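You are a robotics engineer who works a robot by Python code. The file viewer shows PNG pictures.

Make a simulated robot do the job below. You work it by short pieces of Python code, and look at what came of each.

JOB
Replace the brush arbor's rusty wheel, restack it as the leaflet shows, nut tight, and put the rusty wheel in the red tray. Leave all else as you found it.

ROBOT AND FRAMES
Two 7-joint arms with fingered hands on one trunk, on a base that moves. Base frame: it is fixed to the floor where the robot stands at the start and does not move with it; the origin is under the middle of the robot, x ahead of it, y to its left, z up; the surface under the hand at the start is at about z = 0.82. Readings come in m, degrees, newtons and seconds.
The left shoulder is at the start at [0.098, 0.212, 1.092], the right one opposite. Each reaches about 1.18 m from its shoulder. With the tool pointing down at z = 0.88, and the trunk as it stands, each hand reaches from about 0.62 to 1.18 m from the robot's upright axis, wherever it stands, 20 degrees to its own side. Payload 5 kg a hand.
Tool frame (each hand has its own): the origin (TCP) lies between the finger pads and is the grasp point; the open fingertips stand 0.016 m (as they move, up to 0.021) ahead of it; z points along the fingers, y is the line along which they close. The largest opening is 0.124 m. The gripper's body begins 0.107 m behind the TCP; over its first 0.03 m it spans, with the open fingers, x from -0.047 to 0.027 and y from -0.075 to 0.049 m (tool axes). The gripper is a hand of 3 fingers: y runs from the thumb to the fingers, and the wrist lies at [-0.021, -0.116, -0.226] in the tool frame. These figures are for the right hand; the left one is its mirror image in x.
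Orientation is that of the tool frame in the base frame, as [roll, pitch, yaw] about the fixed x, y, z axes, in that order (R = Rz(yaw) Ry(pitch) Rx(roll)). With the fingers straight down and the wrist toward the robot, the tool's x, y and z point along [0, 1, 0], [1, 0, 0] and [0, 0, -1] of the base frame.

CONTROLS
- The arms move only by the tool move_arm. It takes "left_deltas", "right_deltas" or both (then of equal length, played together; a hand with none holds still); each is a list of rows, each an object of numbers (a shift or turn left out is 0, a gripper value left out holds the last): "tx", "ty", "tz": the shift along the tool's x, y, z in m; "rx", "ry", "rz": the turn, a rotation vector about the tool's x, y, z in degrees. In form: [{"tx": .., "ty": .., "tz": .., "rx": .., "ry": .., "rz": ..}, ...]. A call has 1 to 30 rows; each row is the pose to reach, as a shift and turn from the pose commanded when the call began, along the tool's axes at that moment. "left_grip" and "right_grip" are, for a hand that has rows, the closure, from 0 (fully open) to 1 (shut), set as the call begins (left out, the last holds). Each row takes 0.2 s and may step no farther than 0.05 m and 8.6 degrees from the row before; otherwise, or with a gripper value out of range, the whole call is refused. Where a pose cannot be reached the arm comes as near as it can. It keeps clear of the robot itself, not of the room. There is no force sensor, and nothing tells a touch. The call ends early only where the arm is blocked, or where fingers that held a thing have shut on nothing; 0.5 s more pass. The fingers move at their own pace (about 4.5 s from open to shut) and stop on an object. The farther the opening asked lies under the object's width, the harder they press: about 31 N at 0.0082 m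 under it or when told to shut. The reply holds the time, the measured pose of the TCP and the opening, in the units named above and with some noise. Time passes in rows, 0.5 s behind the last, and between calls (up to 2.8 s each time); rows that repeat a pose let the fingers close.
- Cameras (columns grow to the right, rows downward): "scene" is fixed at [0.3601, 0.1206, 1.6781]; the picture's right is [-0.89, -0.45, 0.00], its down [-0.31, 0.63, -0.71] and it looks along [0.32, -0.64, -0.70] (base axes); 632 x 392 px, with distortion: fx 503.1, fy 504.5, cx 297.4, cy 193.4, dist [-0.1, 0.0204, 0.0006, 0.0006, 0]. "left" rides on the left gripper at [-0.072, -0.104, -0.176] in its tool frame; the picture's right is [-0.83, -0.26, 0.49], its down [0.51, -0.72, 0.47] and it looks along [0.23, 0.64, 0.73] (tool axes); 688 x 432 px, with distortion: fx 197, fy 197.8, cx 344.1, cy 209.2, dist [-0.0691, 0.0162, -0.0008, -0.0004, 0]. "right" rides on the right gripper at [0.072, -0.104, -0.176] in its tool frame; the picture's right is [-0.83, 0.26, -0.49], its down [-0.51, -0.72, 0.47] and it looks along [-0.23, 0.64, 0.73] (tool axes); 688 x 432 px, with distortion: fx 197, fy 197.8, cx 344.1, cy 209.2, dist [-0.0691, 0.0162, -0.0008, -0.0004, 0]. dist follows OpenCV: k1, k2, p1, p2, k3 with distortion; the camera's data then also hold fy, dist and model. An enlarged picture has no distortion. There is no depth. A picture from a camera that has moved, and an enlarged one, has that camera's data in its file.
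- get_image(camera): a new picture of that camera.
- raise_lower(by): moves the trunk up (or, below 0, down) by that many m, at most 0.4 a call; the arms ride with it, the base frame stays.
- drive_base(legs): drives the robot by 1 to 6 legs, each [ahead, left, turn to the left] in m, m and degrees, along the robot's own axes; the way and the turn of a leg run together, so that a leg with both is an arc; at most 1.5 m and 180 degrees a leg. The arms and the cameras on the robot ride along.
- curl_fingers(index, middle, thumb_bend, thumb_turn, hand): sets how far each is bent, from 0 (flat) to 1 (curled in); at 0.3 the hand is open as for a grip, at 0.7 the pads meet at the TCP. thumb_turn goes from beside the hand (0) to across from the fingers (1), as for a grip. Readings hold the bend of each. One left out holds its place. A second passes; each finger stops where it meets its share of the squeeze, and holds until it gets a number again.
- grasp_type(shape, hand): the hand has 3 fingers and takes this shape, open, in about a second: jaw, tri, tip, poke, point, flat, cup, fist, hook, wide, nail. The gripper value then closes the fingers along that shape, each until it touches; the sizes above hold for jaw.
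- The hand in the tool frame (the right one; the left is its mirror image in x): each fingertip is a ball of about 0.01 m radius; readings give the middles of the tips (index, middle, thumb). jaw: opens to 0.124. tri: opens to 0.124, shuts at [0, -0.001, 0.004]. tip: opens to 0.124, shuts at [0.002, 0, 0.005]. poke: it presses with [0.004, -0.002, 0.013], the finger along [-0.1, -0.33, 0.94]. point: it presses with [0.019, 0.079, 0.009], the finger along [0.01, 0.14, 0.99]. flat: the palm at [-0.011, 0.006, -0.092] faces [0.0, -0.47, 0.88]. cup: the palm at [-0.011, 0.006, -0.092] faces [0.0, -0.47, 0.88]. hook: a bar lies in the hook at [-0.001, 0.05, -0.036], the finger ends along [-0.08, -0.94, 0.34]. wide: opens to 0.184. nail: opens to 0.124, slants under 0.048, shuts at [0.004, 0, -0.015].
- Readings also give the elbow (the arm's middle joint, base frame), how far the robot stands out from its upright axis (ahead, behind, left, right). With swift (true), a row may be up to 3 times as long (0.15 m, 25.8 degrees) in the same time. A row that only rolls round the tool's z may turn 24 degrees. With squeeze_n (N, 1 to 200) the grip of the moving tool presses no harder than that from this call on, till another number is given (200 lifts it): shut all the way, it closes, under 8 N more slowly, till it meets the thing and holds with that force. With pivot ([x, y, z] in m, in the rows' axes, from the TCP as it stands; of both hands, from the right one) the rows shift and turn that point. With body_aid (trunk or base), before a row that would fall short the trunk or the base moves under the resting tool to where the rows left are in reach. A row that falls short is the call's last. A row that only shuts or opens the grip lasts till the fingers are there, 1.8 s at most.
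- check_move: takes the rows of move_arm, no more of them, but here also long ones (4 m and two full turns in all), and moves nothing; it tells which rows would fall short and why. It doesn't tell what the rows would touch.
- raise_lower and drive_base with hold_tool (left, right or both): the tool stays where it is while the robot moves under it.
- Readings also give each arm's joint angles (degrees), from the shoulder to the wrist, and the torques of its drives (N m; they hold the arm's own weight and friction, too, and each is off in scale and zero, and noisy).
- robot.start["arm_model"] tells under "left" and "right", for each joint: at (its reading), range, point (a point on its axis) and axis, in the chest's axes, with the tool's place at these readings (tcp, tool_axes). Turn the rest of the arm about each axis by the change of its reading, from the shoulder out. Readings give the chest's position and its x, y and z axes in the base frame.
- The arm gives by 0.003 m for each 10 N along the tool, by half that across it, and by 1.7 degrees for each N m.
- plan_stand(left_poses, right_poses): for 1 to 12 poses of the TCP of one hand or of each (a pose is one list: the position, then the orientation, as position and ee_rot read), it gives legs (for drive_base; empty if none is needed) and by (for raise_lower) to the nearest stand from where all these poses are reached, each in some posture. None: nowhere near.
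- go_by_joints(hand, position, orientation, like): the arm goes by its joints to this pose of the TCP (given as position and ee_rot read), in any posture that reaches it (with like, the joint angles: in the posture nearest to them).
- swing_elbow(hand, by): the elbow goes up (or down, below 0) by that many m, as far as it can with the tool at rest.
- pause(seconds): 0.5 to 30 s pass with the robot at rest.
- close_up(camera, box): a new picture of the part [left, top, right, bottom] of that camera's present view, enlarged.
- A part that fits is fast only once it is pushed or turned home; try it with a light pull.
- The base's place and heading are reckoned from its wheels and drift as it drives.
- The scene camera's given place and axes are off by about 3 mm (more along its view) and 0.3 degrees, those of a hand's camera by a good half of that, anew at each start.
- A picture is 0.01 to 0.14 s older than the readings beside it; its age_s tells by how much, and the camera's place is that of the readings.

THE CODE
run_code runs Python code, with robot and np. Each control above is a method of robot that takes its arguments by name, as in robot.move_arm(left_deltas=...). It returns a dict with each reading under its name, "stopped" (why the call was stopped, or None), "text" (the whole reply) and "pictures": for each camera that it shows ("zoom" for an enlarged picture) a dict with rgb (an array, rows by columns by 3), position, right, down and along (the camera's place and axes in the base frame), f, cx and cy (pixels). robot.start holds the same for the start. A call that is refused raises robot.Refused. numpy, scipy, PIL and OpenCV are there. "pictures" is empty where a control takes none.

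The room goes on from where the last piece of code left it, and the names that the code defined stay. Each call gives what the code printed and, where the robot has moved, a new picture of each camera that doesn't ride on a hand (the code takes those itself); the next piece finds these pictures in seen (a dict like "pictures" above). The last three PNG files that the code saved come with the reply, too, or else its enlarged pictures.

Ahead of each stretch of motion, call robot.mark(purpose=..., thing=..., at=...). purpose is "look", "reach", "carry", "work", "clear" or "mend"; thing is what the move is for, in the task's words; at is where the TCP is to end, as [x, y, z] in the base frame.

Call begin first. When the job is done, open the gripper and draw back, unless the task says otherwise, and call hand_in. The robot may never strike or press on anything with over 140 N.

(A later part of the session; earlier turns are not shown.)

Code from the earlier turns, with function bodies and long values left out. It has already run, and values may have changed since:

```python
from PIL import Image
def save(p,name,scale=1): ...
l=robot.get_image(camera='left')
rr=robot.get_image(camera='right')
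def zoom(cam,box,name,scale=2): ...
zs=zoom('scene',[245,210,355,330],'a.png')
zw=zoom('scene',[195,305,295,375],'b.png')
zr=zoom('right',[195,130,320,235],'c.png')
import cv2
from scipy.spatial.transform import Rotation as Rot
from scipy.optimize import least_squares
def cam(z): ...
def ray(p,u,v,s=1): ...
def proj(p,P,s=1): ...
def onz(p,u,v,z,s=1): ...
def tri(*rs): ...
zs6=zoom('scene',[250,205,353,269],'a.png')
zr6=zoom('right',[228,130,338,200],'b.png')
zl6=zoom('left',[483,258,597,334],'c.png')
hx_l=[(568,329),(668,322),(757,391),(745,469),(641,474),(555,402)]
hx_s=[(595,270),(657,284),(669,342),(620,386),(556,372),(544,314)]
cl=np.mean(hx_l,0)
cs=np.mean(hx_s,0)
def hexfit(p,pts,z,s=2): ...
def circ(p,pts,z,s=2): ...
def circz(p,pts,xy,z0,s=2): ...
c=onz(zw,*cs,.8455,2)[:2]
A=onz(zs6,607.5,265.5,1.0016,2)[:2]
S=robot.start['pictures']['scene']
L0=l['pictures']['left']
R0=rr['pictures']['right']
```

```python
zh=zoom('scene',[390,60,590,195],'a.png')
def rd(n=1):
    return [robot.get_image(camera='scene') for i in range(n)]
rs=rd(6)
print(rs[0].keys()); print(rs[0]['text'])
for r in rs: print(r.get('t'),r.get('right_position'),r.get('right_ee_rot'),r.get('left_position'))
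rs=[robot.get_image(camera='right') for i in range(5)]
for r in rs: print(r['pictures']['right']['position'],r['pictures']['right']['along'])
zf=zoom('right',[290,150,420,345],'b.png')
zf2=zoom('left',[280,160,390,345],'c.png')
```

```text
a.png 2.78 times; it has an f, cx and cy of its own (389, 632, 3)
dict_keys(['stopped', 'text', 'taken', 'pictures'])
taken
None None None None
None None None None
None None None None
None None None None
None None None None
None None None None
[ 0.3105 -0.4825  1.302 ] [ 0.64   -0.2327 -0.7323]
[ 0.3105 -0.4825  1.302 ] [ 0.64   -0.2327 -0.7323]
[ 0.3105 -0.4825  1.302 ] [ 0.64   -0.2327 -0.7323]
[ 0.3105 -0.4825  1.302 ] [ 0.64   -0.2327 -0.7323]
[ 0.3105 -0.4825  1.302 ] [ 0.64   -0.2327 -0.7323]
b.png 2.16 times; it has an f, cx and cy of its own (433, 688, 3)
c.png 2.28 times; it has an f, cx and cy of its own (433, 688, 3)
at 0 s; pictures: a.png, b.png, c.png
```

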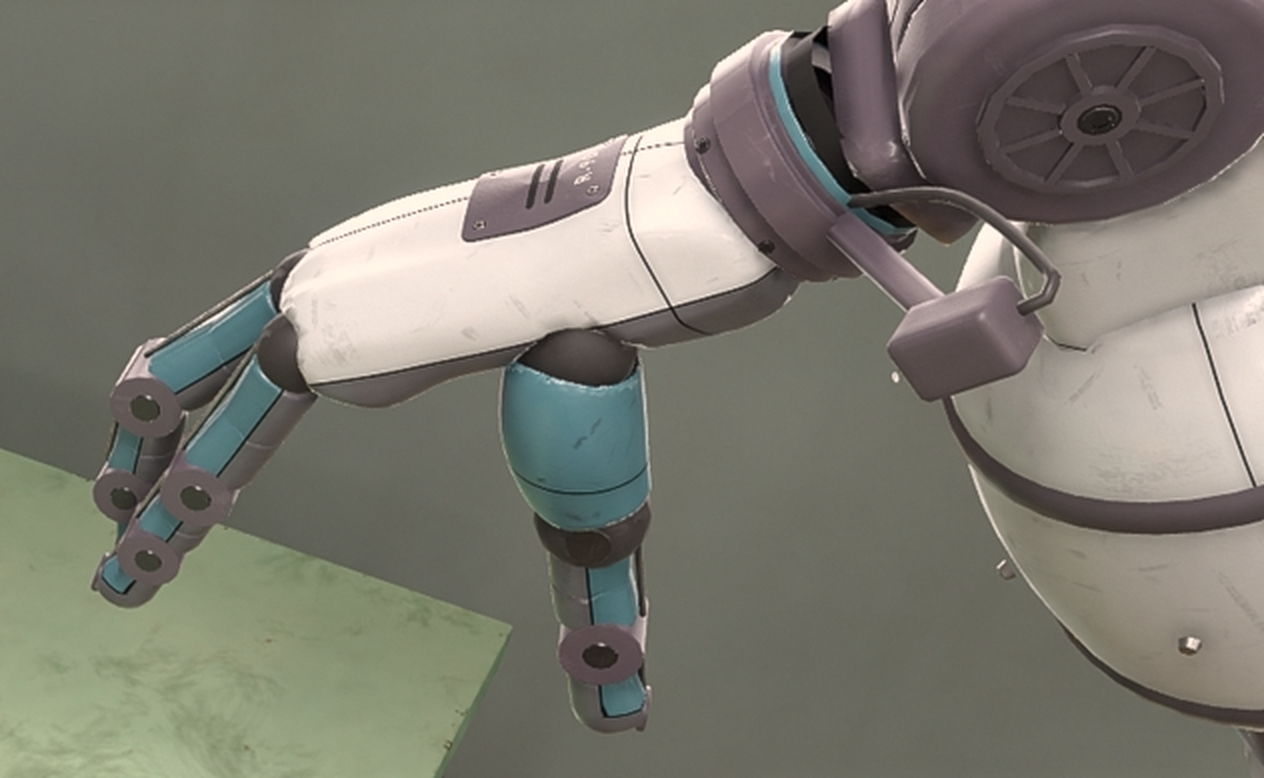

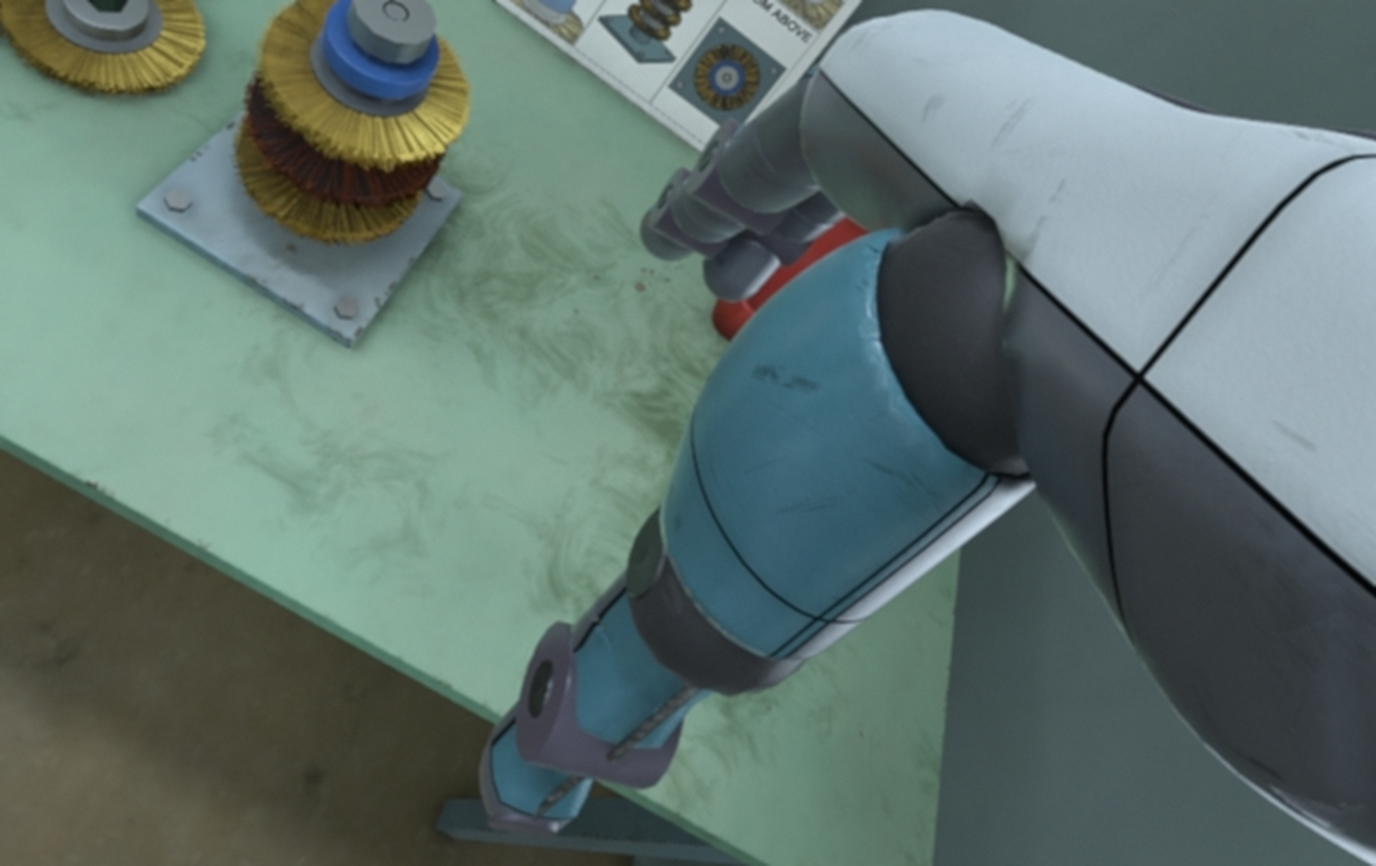

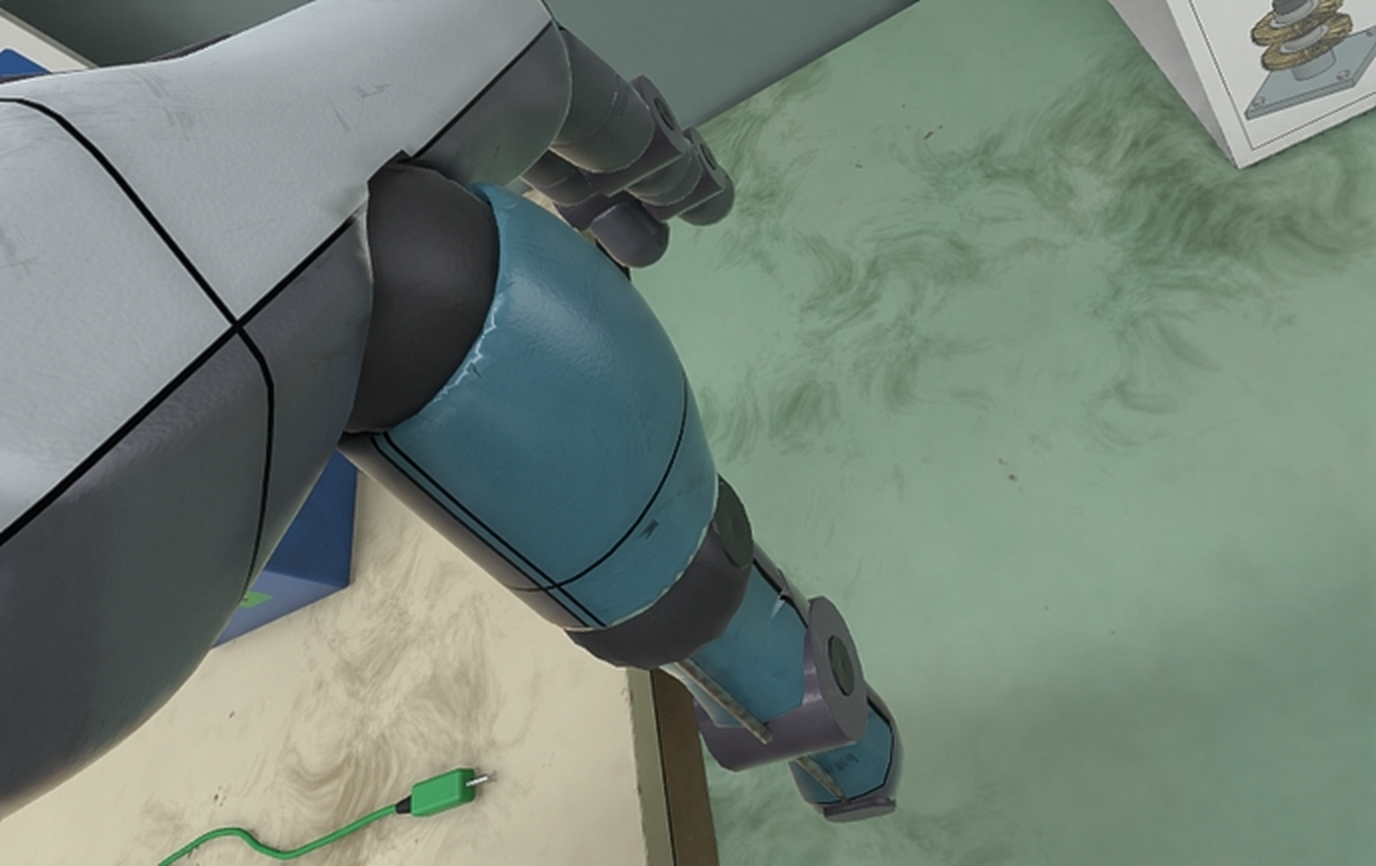

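```python
AM=robot.start['arm_model']; last=robot.start
def fk(h,q,st=None):
    st=st or last; m=AM[h]; R=np.eye(3); t=np.zeros(3); pts=[]
    for i in range(7):
        a=np.array(m['axis'][i]);a/=np.linalg.norm(a); p=np.array(m['point'][i])
        pts.append(R@p+t)
        Ri=Rot.from_rotvec(a*np.radians(q[i]-m['at'][i])).as_matrix()
        t=t+R@(p-Ri@p); R=R@Ri
    C=np.array(st['chest axes']).T; c=np.array(st['chest position'])
    return c+C@(R@m['tcp']+t), C@R@np.array(m['tool_axes']).T, np.array([c+C@p for p in pts])
def RM(e): return Rot.from_euler('xyz',e,degrees=True).as_matrix()
def Rz(a): return Rot.from_euler('z',a,degrees=True).as_matrix()
def DOWN(y): return RM([180,0,y])
def ik(h,P,R,q0,w=1e-4):
    rg=np.array(AM[h]['range'],float); q0=np.clip(np.array(q0,float),rg[:,0]+.1,rg[:,1]-.1)
    def f(q):
        p,r,_=fk(h,q); return np.r_[(p-P)*10,Rot.from_matrix(r@R.T).as_rotvec()*3,w*(q-q0)]
    s=least_squares(f,q0,bounds=(rg[:,0],rg[:,1])); return s.x,np.linalg.norm(s.fun[:6])
for h in('left','right'): print(fk(h,last[h+'_joint angles'])[0],last[h+'_position'])
CMD={h:[np.array(last[h+'_position']),DOWN(90)] for h in('left','right')}
def row(h,P,R):
    p0,R0=CMD[h]; t=R0.T@(np.array(P)-p0); r=Rot.from_matrix(R0.T@R).as_rotvec(degrees=True)
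    return dict(zip(['tx','ty','tz','rx','ry','rz'],[float(x) for x in np.r_[t,r]]))
AX=np.array([0.6269,-0.4208])
for sg in(1,-1):
    rows=[row('right',[*AX,1.06],DOWN(90)),row('right',[*AX,1.006],DOWN(90))]+[row('right',[*AX,1.006],DOWN(90+sg*a)) for a in range(15,180,15)]
    print(robot.check_move(right_deltas=rows)['text'])
    q=last['right_joint angles']
    for a in range(0,181,30):
        q,e=ik('right',np.r_[AX,1.006],DOWN(90+sg*a),q); print(90+sg*a,q.round(),round(e,3),fk('right',q)[2][3])
def SIDE(az,tilt):
    z=np.array([np.cos(np.radians(az))*np.cos(np.radians(tilt)),np.sin(np.radians(az))*np.cos(np.radians(tilt)),-np.sin(np.radians(tilt))])
    y=np.array([-np.sin(np.radians(az)),np.cos(np.radians(az)),0]); return np.stack([np.cross(y,z),y,z],1)
for az in(-45,-60,-75,-90,-120):
  for tilt in (15,30):
    P=np.r_[AX,.872]; q,e=ik('left',P,SIDE(az,tilt),last['left_joint angles']); pts=fk('left',q)[2]
    print(az,tilt,q.round(),round(e,3),pts[3],pts[5],robot.check_move(left_deltas=[row('left',P,SIDE(az,tilt))])['text'])
```

```text
[ 0.7572 -0.0692  1.1023] [0.7567, -0.069, 1.103]
[ 0.4163 -0.5553  1.1235] [0.4151, -0.5552, 1.1244]
every row is in reach
right fingertips at the last pose, as now bent (base frame): [[0.556, -0.411, 1.002], [0.562, -0.387, 1.001], [0.697, -0.44, 1.004]]
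90 [-14.  94.  67. 125.  79. -74.  40.] 0.0 [ 0.1579 -0.687   1.1239]
120 [-15.  93.  68. 117.  99. -67.   1.] 0.0 [ 0.1536 -0.6878  1.1187]
150 [-19.  97.  69. 108. 120. -71. -36.] 0.0 [ 0.1822 -0.6824  1.1349]
180 [-23. 104.  70.  99. 133. -84. -67.] 0.0 [ 0.2319 -0.6682  1.1565]
210 [ -27.  111.   72.   92.  137. -100.  -92.] 0.0 [ 0.2855 -0.646   1.1739]
240 [ -29.  117.   73.   90.  134. -114. -115.] 0.0 [ 0.3283 -0.6225  1.1854]
270 [ -13.  126.   48.   93.  131. -115. -148.] 0.0 [ 0.3419 -0.5833  1.2731]
right hand would fall short: row 13 (row 13: joint 2, 7 at its end (1 is at the shoulder); short by 0.001 m and 14.0 degrees; another posture of the arm reaches the last pose; with body_aid the robot looks for a place from which the rows are in reach)
right fingertips at the last pose, as now bent (base frame): [[0.561, -0.448, 1.002], [0.554, -0.424, 1.001], [0.697, -0.402, 1.004]]
90 [-14.  94.  67. 125.  79. -74.  40.] 0.0 [ 0.1579 -0.687   1.1239]
60 [-14. 100.  66. 128.  69. -90.  75.] 0.0 [ 0.1956 -0.6776  1.1548]
30 [ -15.  109.   65.  125.   71. -106.  106.] 0.0 [ 0.2506 -0.6551  1.1949]
0 [ -13.  118.   58.  118.   84. -115.  135.] 0.0 [ 0.2966 -0.6222  1.2416]
-30 [  -7.  126.   47.  109.  102. -115.  161.] 0.0 [ 0.3235 -0.5827  1.2964]
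-60 [  5. 147.  15. 100. 132. -98. 172.] 0.002 [ 0.3356 -0.4646  1.423 ]
-90 [  5. 147.   4.  90. 152. -98. 172.] 0.761 [ 0.3367 -0.4705  1.4176]
-45 15 [  88.  -12.  -86.   99.  -26. -100.  157.] 0.0 [0.4647 0.0801 0.8106] [ 0.3871 -0.3447  0.9098] every row is in reach
left fingertips at the last pose, as now bent (base frame): [[0.681, -0.375, 0.879], [0.678, -0.37, 0.855], [0.577, -0.473, 0.871]]
-45 30 [  90.  -14.  -81.   99.  -14. -107.  145.] 0.0 [0.4709 0.0586 0.8302] [ 0.3993 -0.357   0.9663] every row is in reach
left fingertips at the last pose, as now bent (base frame): [[0.683, -0.376, 0.877], [0.675, -0.367, 0.855], [0.577, -0.473, 0.871]]
-60 15 [ 81.  -5. -78. 105. -25. -81. 145.] 0.0 [0.4394 0.1322 0.7631] [ 0.4149 -0.2852  0.9098] every row is in reach
left fingertips at the last pose, as now bent (base frame): [[0.691, -0.391, 0.879], [0.69, -0.385, 0.855], [0.566, -0.458, 0.871]]
-60 30 [ 86.  -8. -76. 105. -12. -92. 134.] 0.0 [0.4617 0.1069 0.7957] [ 0.4236 -0.3003  0.9663] every row is in reach
left fingertips at the last pose, as now bent (base frame): [[0.692, -0.392, 0.877], [0.687, -0.382, 0.855], [0.565, -0.458, 0.871]]
-75 15 [ 68.  -4. -64. 108. -17. -60. 122.] 0.0 [0.3652 0.1434 0.6983] [ 0.4572 -0.235   0.9097] every row is in reach
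left fingertips at the last pose, as now bent (base frame): [[0.697, -0.408, 0.879], [0.697, -0.403, 0.855], [0.558, -0.441, 0.871]]
-75 30 [ 80.  -5. -68. 108.  -5. -77. 118.] 0.0 [0.4364 0.1388 0.7585] [ 0.4617 -0.2518  0.9663] every row is in reach
left fingertips at the last pose, as now bent (base frame): [[0.698, -0.41, 0.877], [0.695, -0.399, 0.855], [0.558, -0.441, 0.871]]
-90 15 [ 62.  -6. -52. 107.   7. -49.  92.] 0.0 [0.3252 0.1302 0.6763] [ 0.5111 -0.1974  0.9097] every row is in reach
left fingertips at the last pose, as now bent (base frame): [[0.698, -0.427, 0.879], [0.699, -0.421, 0.855], [0.555, -0.423, 0.871]]
-90 30 [ 76.  -3. -59. 107.  10. -65.  98.] 0.0 [0.4158 0.1519 0.7364] [ 0.5111 -0.2148  0.9663] every row is in reach
left fingertips at the last pose, as now bent (base frame): [[0.698, -0.429, 0.877], [0.699, -0.417, 0.855], [0.555, -0.422, 0.871]]
-120 15 [ 70.  -6. -44.  93.  61. -51.  48.] 0.0 [0.3869 0.139  0.7148] [ 0.6383 -0.1694  0.9097] every row is in reach
left fingertips at the last pose, as now bent (base frame): [[0.685, -0.462, 0.879], [0.689, -0.457, 0.855], [0.564, -0.386, 0.871]]
-120 30 [ 78.  -3. -50.  95.  52. -58.  55.] 0.0 [0.4374 0.1552 0.7564] [ 0.6296 -0.1845  0.9663] every row is in reach
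left fingertips at the last pose, as now bent (base frame): [[0.684, -0.463, 0.877], [0.691, -0.454, 0.855], [0.564, -0.386, 0.871]]
at 0 s; pictures: scene
```

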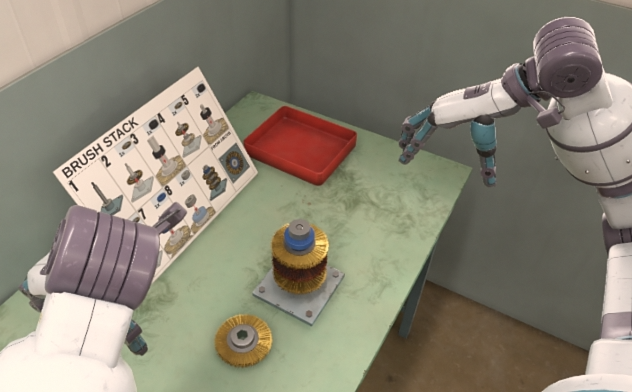

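```python
from scipy.spatial.transform import Slerp
from scipy.ndimage import gaussian_filter1d
LOG=[]
def show(r,hs=('right',)):
    print('t',r['t'],'stopped',r['stopped'])
    for h in hs:
        p=np.array(r[h+'_position']);R=RM(r[h+'_ee_rot'])
        print(h,p,r[h+'_ee_rot'],'err mm',((p-CMD[h][0])*1e3).round(1),'deg',Rot.from_matrix(R@CMD[h][1].T).as_rotvec(degrees=True).round(1),'w',r[h+'_width'])
        print('   tips',r[h+'_fingertips'],'bend',r[h+'_bend'],'elbow',r[h+'_elbow']);print('   q',r[h+'_joint angles'],'tau',r[h+'_joint torques'])
def path(h,wps,start=None,v=0.045,w=8.0,sm=0.9):
    """wps: (P,R[,v]); gives rows with rounded corners and eased ends"""
    P0,R0=start or CMD[h]; Ps=[np.array(P0)];Rs=[R0];T=[0]
    for wp in wps:
        P=np.array(wp[0],float);R=Rs[-1] if wp[1] is None else wp[1]; vv=wp[2] if len(wp)>2 else v
        T.append(T[-1]+max(np.linalg.norm(P-Ps[-1])/vv,np.degrees(Rot.from_matrix(R@Rs[-1].T).magnitude())/w,1e-3));Ps.append(P);Rs.append(R)
    T=np.array(T);Ps=np.array(Ps);sl=Slerp(T,Rot.from_matrix(Rs))
    n=max(1,int(np.ceil(T[-1]+2*sm*.8))); out=[]
    k=np.linspace(-sm,sm,15); wt=np.hanning(17)[1:-1]; wt/=wt.sum()
    for t in np.linspace(-sm*.8,T[-1]+sm*.8,n+1)[1:]:
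        tt=np.clip(t+k,0,T[-1]); out.append((np.array([wt@np.interp(tt,T,Ps[:,i]) for i in range(3)]),sl(tt).mean(wt).as_matrix()))
    out[-1]=(Ps[-1],Rs[-1]); return out
def play(right=None,left=None,rg=None,lg=None,quiet=False,**kw):
    global last
    seq={h:list(s) for h,s in(('right',right),('left',left)) if s}
    n=max(len(s) for s in seq.values())
    for s in seq.values(): s+= [s[-1]]*(n-len(s))
    for i in range(0,n,30):
        a=dict(kw)
        for h,s in seq.items(): a[h+'_deltas']=[row(h,*x) for x in s[i:i+30]]
        if i==0:
            if rg is not None:a['right_grip']=float(rg)
            if lg is not None:a['left_grip']=float(lg)
        r=robot.move_arm(**a); last=r
        for h,s in seq.items(): CMD[h]=list(s[i:i+30][-1])
        LOG.append(({k:v for k,v in r.items() if k!='pictures'},{h:list(CMD[h]) for h in CMD}))
        if r['stopped']: print(r['text']); break
    if not quiet or r['stopped']: show(r,tuple(seq))
    return r
G=np.array([-0.0038,0.001,0])
def over(xy,z,yaw,g=None):
    R=DOWN(yaw); return (np.r_[xy[0],xy[1],z]-R@(G if g is None else g),R)
T=over(AX,1.045,71.5)
robot.mark(purpose='reach',thing='nut',at=[float(x) for x in over(AX,1.006,71.5)[0]])
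r=play(right=path('right',[([0.58,-0.445,1.10],DOWN(74),.035),(*T,.025)]),rg=0.52)
print(r['text'])
Z={}
def look(c,P,half,name,scale=2):
    p=robot.get_image(camera=c)['pictures'][c]; u,v=proj(p,P)[0]; H,W=p['rgb'].shape[:2]; hv=half*H/W
    u=np.clip(u,half,W-half); v=np.clip(v,hv,H-hv)
    z=robot.close_up(camera=c,box=[int(round(x)) for x in(u-half,v-hv,u+half,v+hv)])['pictures']['zoom']; save(z,name,scale); return z
a=look('scene',np.r_[AX,1.02],53,'a.png'); b=look('right',np.r_[AX,1.02],70,'b.png')
```

```text
t 2.7 stopped None
right [ 0.626  -0.4169  1.0462] [180.0, 0.0, 71.7] err mm [-1.2 -0.   1.2] deg [0.  0.  0.2] w 0.06
   tips [[0.0084, 0.0392, 0.0053], [-0.015, 0.0401, 0.0053], [0.0009, -0.0409, 0.0031]] bend [0.51, 0.51, 0.5, 1.0] elbow [0.1813, -0.6784, 1.1592]
   q [-8.9, 98.9, 66.4, 125.2, 75.4, -85.3, 60.6] tau [21.25, 18.97, 17.69, -4.69, -0.82, 0.81, 0.16]
t: 2.7
left_position: [0.7566, -0.0691, 1.103]
left_ee_rot: [180.0, -0.1, 90.0]
left_width: 0.1236
left_shape: jaw
left_bend: [0.3, 0.3, 0.3, 0.97]
left_fingertips: [[-0.0102, 0.0714, 0.0039], [0.0154, 0.0724, 0.0053], [-0.0005, -0.0716, 0.0021]]
left_joint angles: [119.9, 14.2, -52.5, 100.1, 48.9, -115.1, 62.0]
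left_joint torques: [47.7, -1.2, 16.31, 1.98, -1.65, 1.4, 0.02]
left_elbow: [0.5684, 0.3032, 1.066]
right_position: [0.626, -0.4169, 1.0462]
right_ee_rot: [180.0, 0.0, 71.7]
right_width: 0.06
right_shape: jaw
right_bend: [0.51, 0.51, 0.5, 1.0]
right_fingertips: [[0.0084, 0.0392, 0.0053], [-0.015, 0.0401, 0.0053], [0.0009, -0.0409, 0.0031]]
right_joint angles: [-8.9, 98.9, 66.4, 125.2, 75.4, -85.3, 60.6]
right_joint torques: [21.25, 18.97, 17.69, -4.69, -0.82, 0.81, 0.16]
right_elbow: [0.1813, -0.6784, 1.1592]
right joints allow a turn about the tool's z of: [130.0, -220.0]
trunk travel left (down, up): [-0.281, 0.283]
robot x, y, heading: [-0.0004, 0.0017, 0.0]
stands out: [0.852, 0.296, 0.386, 0.764]
chest position: [0.082, -0.0003, 1.1043]
chest axes: [[0.8107, 0.0, -0.5855], [0.0001, 1.0, 0.0], [0.5855, -0.0001, 0.8107]]
at 3 s; pictures: scene, a.png, b.png
```

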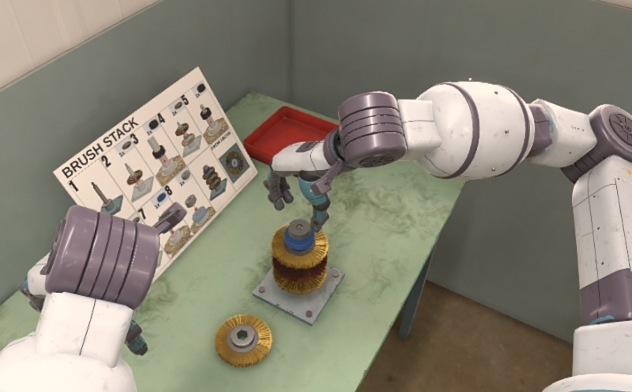

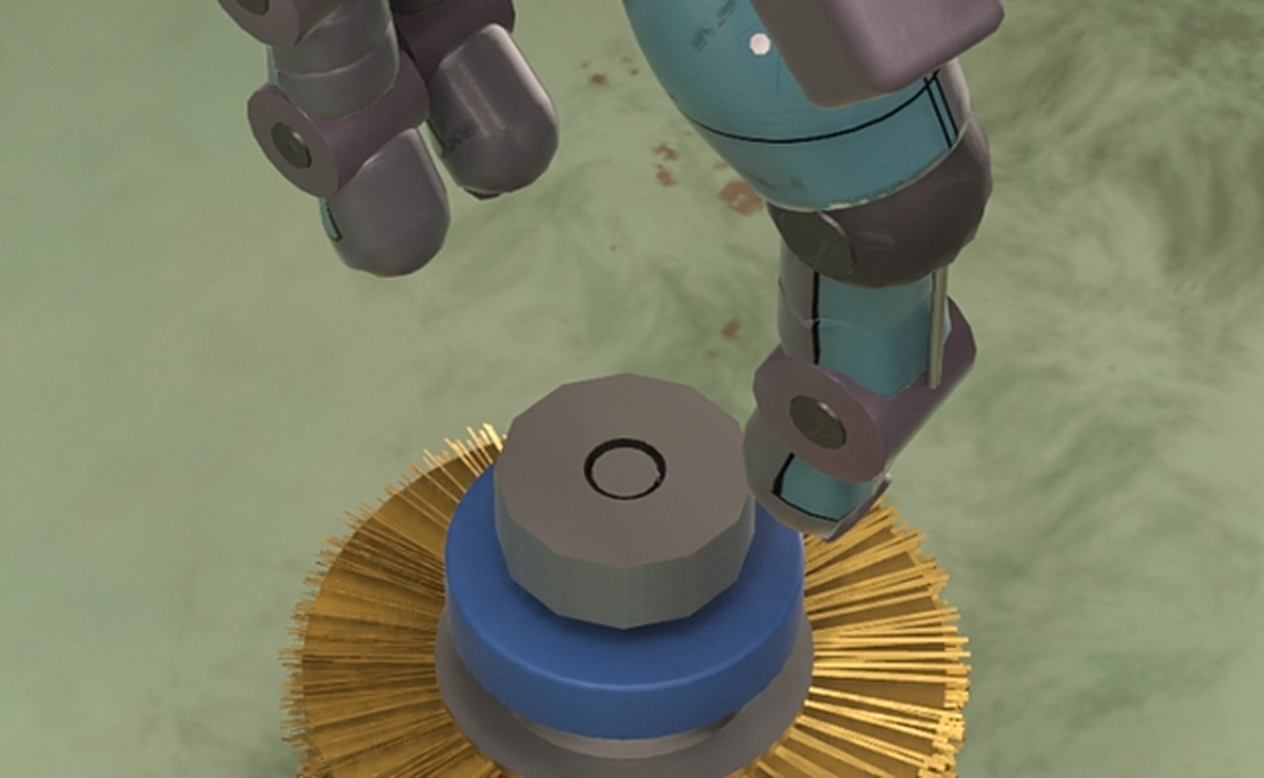

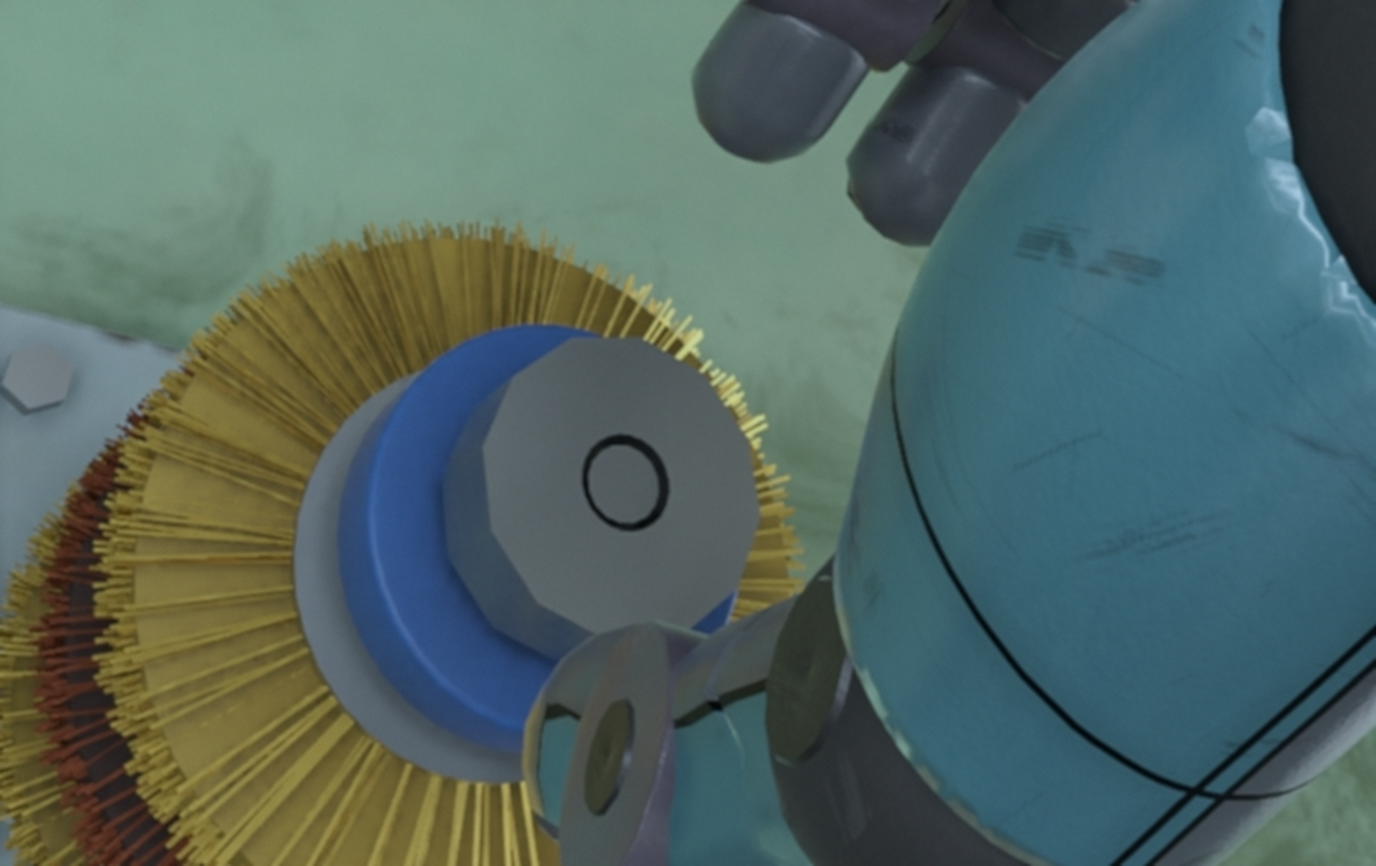

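```python
from PIL import ImageDraw
def pose(h='right',r=None):
    r=r or last; return np.array(r[h+'_position']),RM(r[h+'_ee_rot'])
def tips(h='right',r=None):
    r=r or last; p,R=pose(h,r); return p+np.array(r[h+'_fingertips'])@R.T
def ring(c,r,n=72,a0=0,R=np.eye(3)):
    t=np.radians(a0)+np.arange(n+1)*2*np.pi/n; return np.array(c)+r*np.stack([np.cos(t),np.sin(t),0*t],1)@R.T
def ball(p,c,r):
    d=c-p['position'];d/=np.linalg.norm(d);x=np.cross(d,[0,0,1]);x/=np.linalg.norm(x); return ring(c,r,R=np.stack([x,np.cross(d,x),d],1))
def overlay(p,curves,name,s=2):
    im=Image.fromarray(p['rgb']);im=im.resize((im.width*s,im.height*s),Image.LANCZOS);d=ImageDraw.Draw(im)
    for i,c in enumerate(curves): d.line([tuple(x) for x in proj(p,c,s)],fill=['red','cyan','yellow','lime','magenta','white'][i%6],width=1)
    im.save(name)
for p,n in((a,'a.png'),(b,'b.png')):
    print(proj(p,tips(),2)); overlay(p,[ball(p,t,.01) for t in tips()]+[ring(np.r_[AX,1.0017],.02,12,116.5)],n)
print(tri(ray(a,625,469,2),ray(b,626,482,2)))
print(tri(ray(zr6,770,288,2),ray(b,626,482,2)))
nv=[(574,338),(512,376),(484,445),(492,530),(537,602),(733,592),(759,522),(747,438),(703,373),(638,338)]
for z in(1.0,1.002,1.004): print(z,circ(b,nv,z))
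hov=(a,b,last)
print(b['position'],pose()[0]+pose()[1]@np.array([.072,-.104,-.176]))
```

```text
[[395.4946 205.2258]
 [502.7679 124.1252]
 [818.6378 450.1412]]
[[775.2898  76.3635]
 [926.9345 160.3255]
 [640.4296 716.7852]]
(array([ 0.6258, -0.4205,  1.002 ]), [0.0011, 0.0011])
(array([ 0.6248, -0.4206,  1.0031]), [0.0007, 0.0007])
1.0 (array([ 0.6253, -0.4214,  0.0202]), np.float64(0.0001955355663159665))
1.002 (array([ 0.6247, -0.4204,  0.02  ]), np.float64(0.00019377160089295922))
1.004 (array([ 0.624 , -0.4195,  0.0198]), np.float64(0.00019200763546790844))
[ 0.5497 -0.3159  1.2217] [ 0.5499 -0.3159  1.2222]
at 3 s; pictures: a.png, b.png
```

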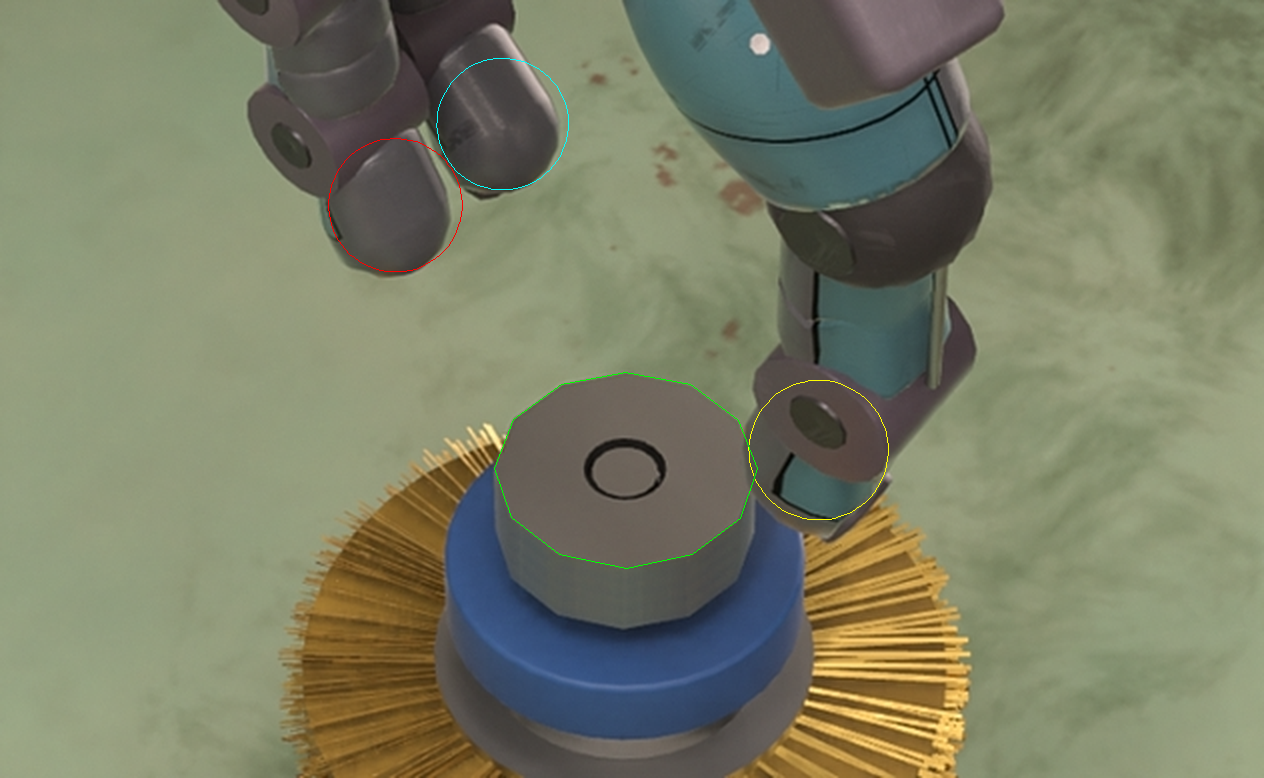

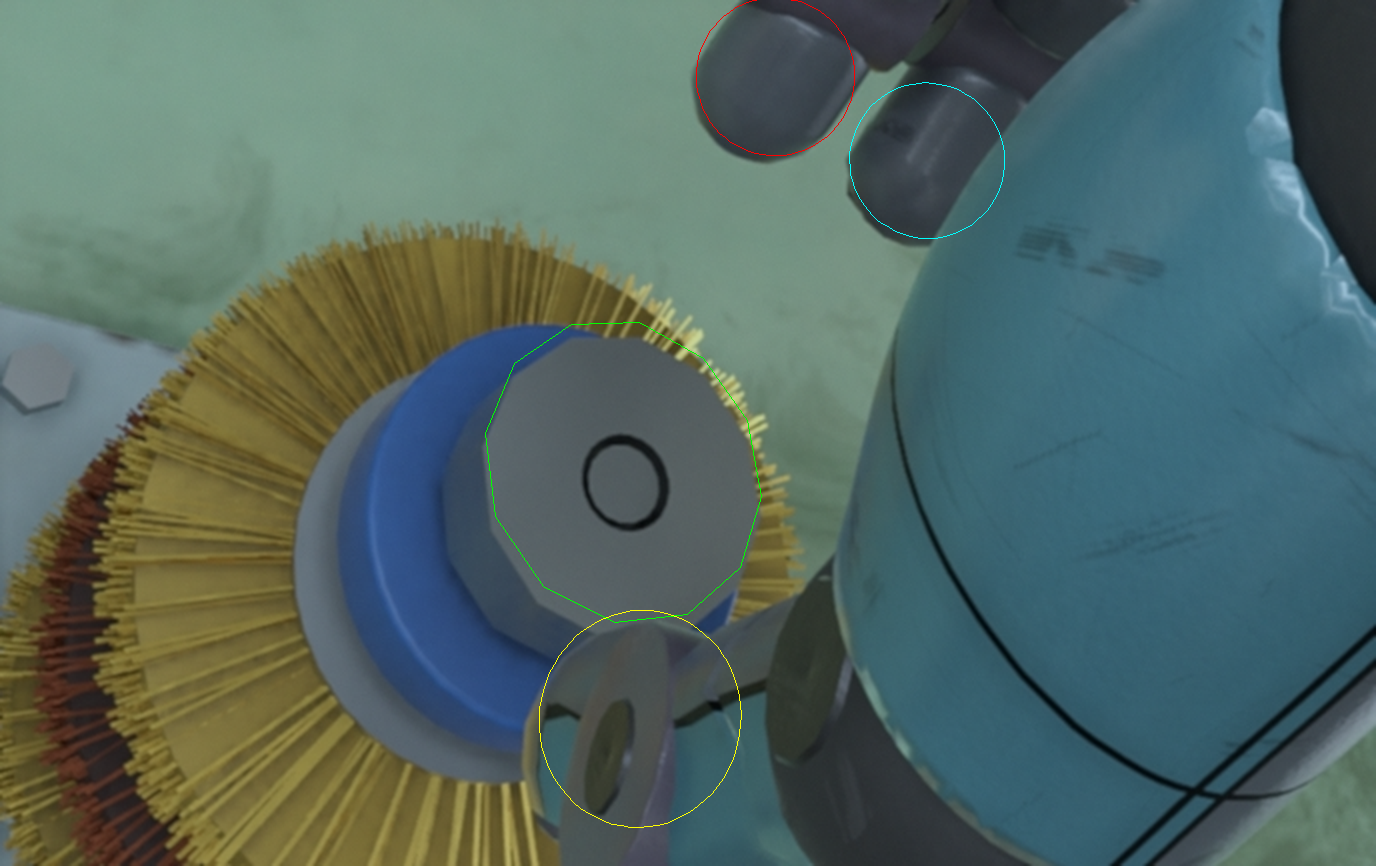

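```python
AXS=AX.copy()      # as the scene camera sees it
AX=np.array([0.6269,-0.4221])
def sync(h='right'):
    CMD[h][0]=np.array(last[h+'_position'])
sync()
T=over(AX,1.002,71.5)
robot.mark(purpose='reach',thing='nut',at=[float(x) for x in T[0]])
r=play(right=path('right',[(*T,.02)]),rg=0.58)
r=play(right=[T],rg=1.0)
a0=look('scene',np.r_[AX,.99],53,'a.png'); b0=look('right',np.r_[AX,1.0],70,'b.png')
```

```text
t 3.9 stopped None
right [ 0.6279 -0.4177  1.002 ] [180.0, -0.1, 71.7] err mm [0.7 0.5 0. ] deg [ 0.1 -0.   0.2] w 0.0509
   tips [[0.0082, 0.0363, 0.0049], [-0.0152, 0.0352, 0.0056], [0.0, -0.037, 0.0029]] bend [0.53, 0.53, 0.54, 1.0] elbow [0.1771, -0.6832, 1.1438]
   q [-11.0, 97.4, 63.2, 127.1, 71.3, -81.9, 62.2] tau [21.63, 17.8, 17.62, -4.32, -0.68, 0.85, -0.01]
t 5.6 stopped None
right [ 0.6273 -0.4169  1.0005] [180.0, -0.1, 71.8] err mm [ 0.1  1.3 -1.5] deg [ 0.1 -0.   0.3] w 0.0291
   tips [[0.0094, 0.0221, 0.0046], [-0.0155, 0.0241, 0.005], [-0.0003, -0.0255, 0.0024]] bend [0.63, 0.61, 0.6, 1.0] elbow [0.1771, -0.6832, 1.1438]
   q [-11.0, 97.4, 63.1, 127.2, 71.3, -81.8, 62.2] tau [21.09, 17.65, 18.07, -4.92, -1.28, 0.51, 0.08]
at 6 s; pictures: scene, a.png, b.png
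```

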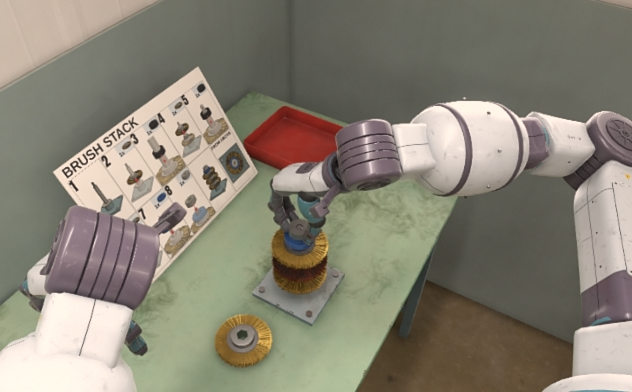

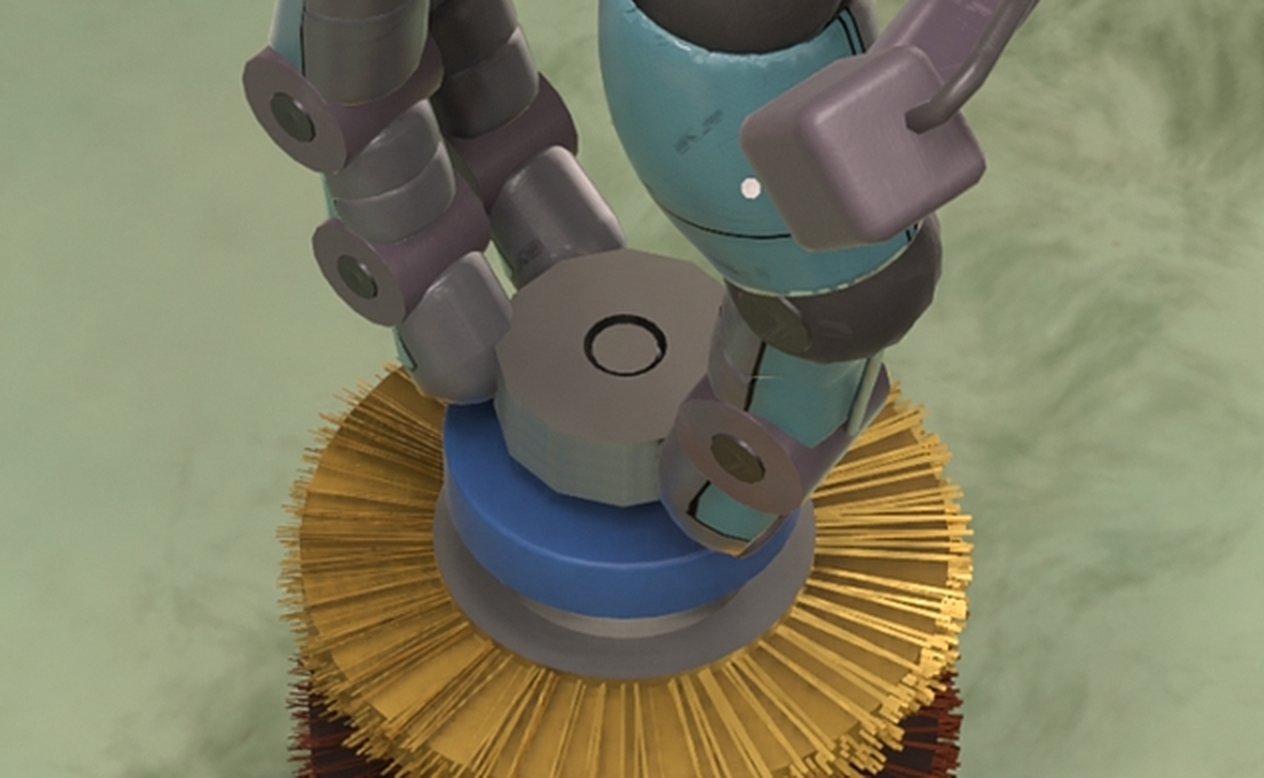

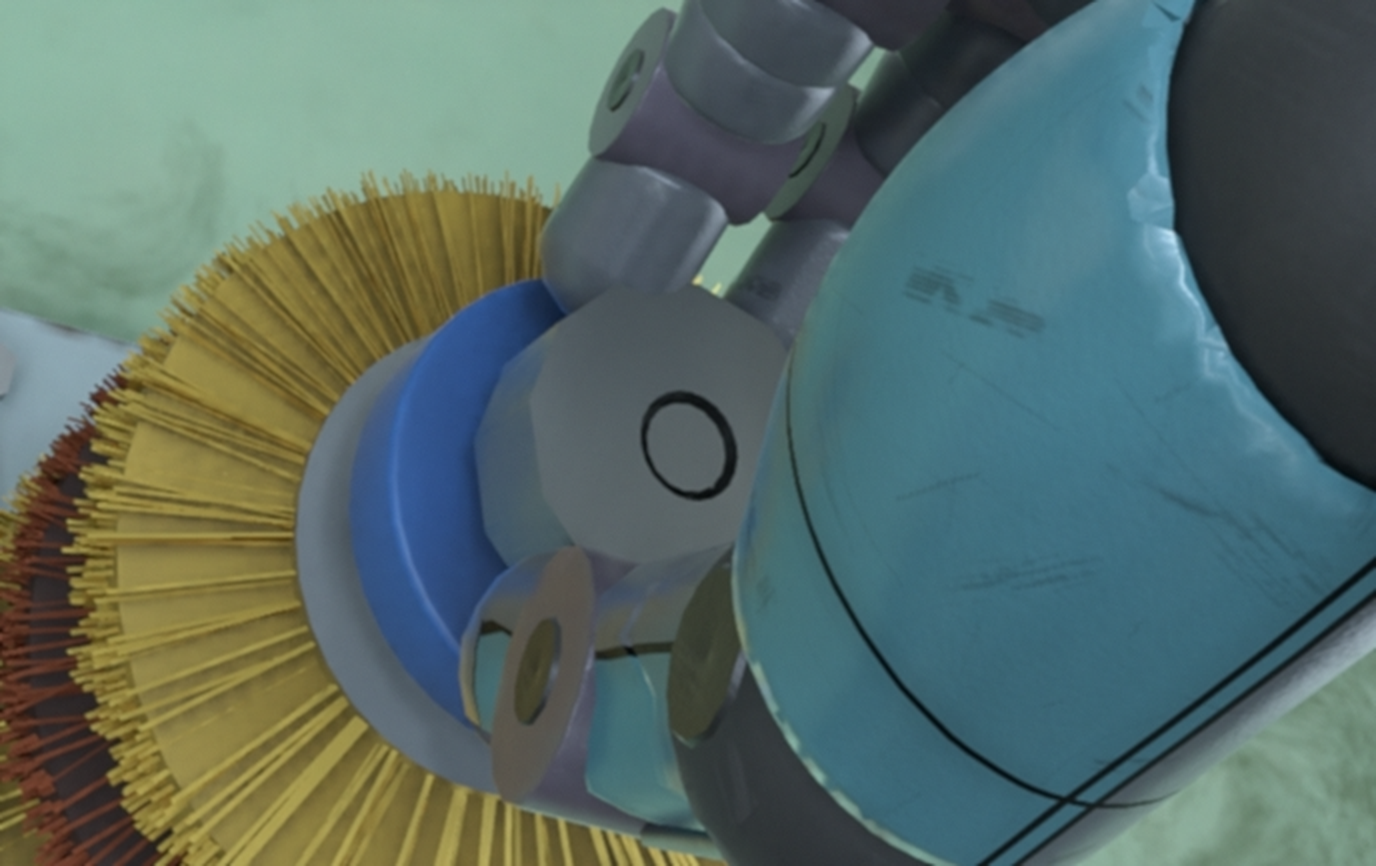

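```python
def turn(y0,y1,z0,z1,step=8.0,xy=None):
    n=int(np.ceil(abs(y1-y0)/step)); xy=AX if xy is None else xy
    return [over(xy,z0+(z1-z0)*i/n,y0+(y1-y0)*i/n) for i in range(1,n+1)]
s=turn(71.5,101.5,1.002,1.002)
robot.mark(purpose='work',thing='nut',at=[float(x) for x in s[-1][0]])
r=play(right=s)
a1=look('scene',np.r_[AX,.99],53,'a.png'); b1=look('right',np.r_[AX,1.0],70,'b.png')
from scipy.ndimage import map_coordinates
def polar(p,c,z,rs=np.linspace(.036,.049,8),n=1440):
    g=p['rgb'].astype(float).sum(2); out=[]
    for r_ in rs:
        uv=proj(p,ring(np.r_[c,z],r_,n)[:-1]); out.append(map_coordinates(g,[uv[:,1],uv[:,0]],order=1))
    x=np.mean(out,0); x=x-gaussian_filter1d(x,8,mode='wrap'); return np.tanh(x/8)
def spun(p,q,z=.957,c=None):
    c=AXS if c is None else c
    x=polar(p,c,z);y=polar(q,c,z); cc=np.fft.ifft(np.fft.fft(y)*np.conj(np.fft.fft(x))).real/np.sqrt((x@x)*(y@y)); i=cc.argmax(); return ((i/4+180)%360-180,round(cc[i],2))
print(spun(a0,a1),spun(zs6,a0))
```

```text
t 6.9 stopped None
right [ 0.6251 -0.4182  1.0029] [179.8, 0.1, 101.0] err mm [-0.1  0.4  0.9] deg [-0.1 -0.2 -0.5] w 0.0271
   tips [[0.0069, 0.0225, 0.0034], [-0.0153, 0.0221, 0.0052], [0.0059, -0.0237, 0.002]] bend [0.62, 0.62, 0.6, 0.99] elbow [0.1487, -0.6894, 1.1195]
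   q [-9.7, 92.9, 62.4, 122.7, 85.1, -69.1, 26.5] tau [19.02, 21.08, 18.14, -4.12, -0.12, 1.31, 0.01]
(np.float64(0.0), np.float64(0.85)) (np.float64(0.0), np.float64(0.81))
at 7 s; pictures: scene, a.png, b.png
```

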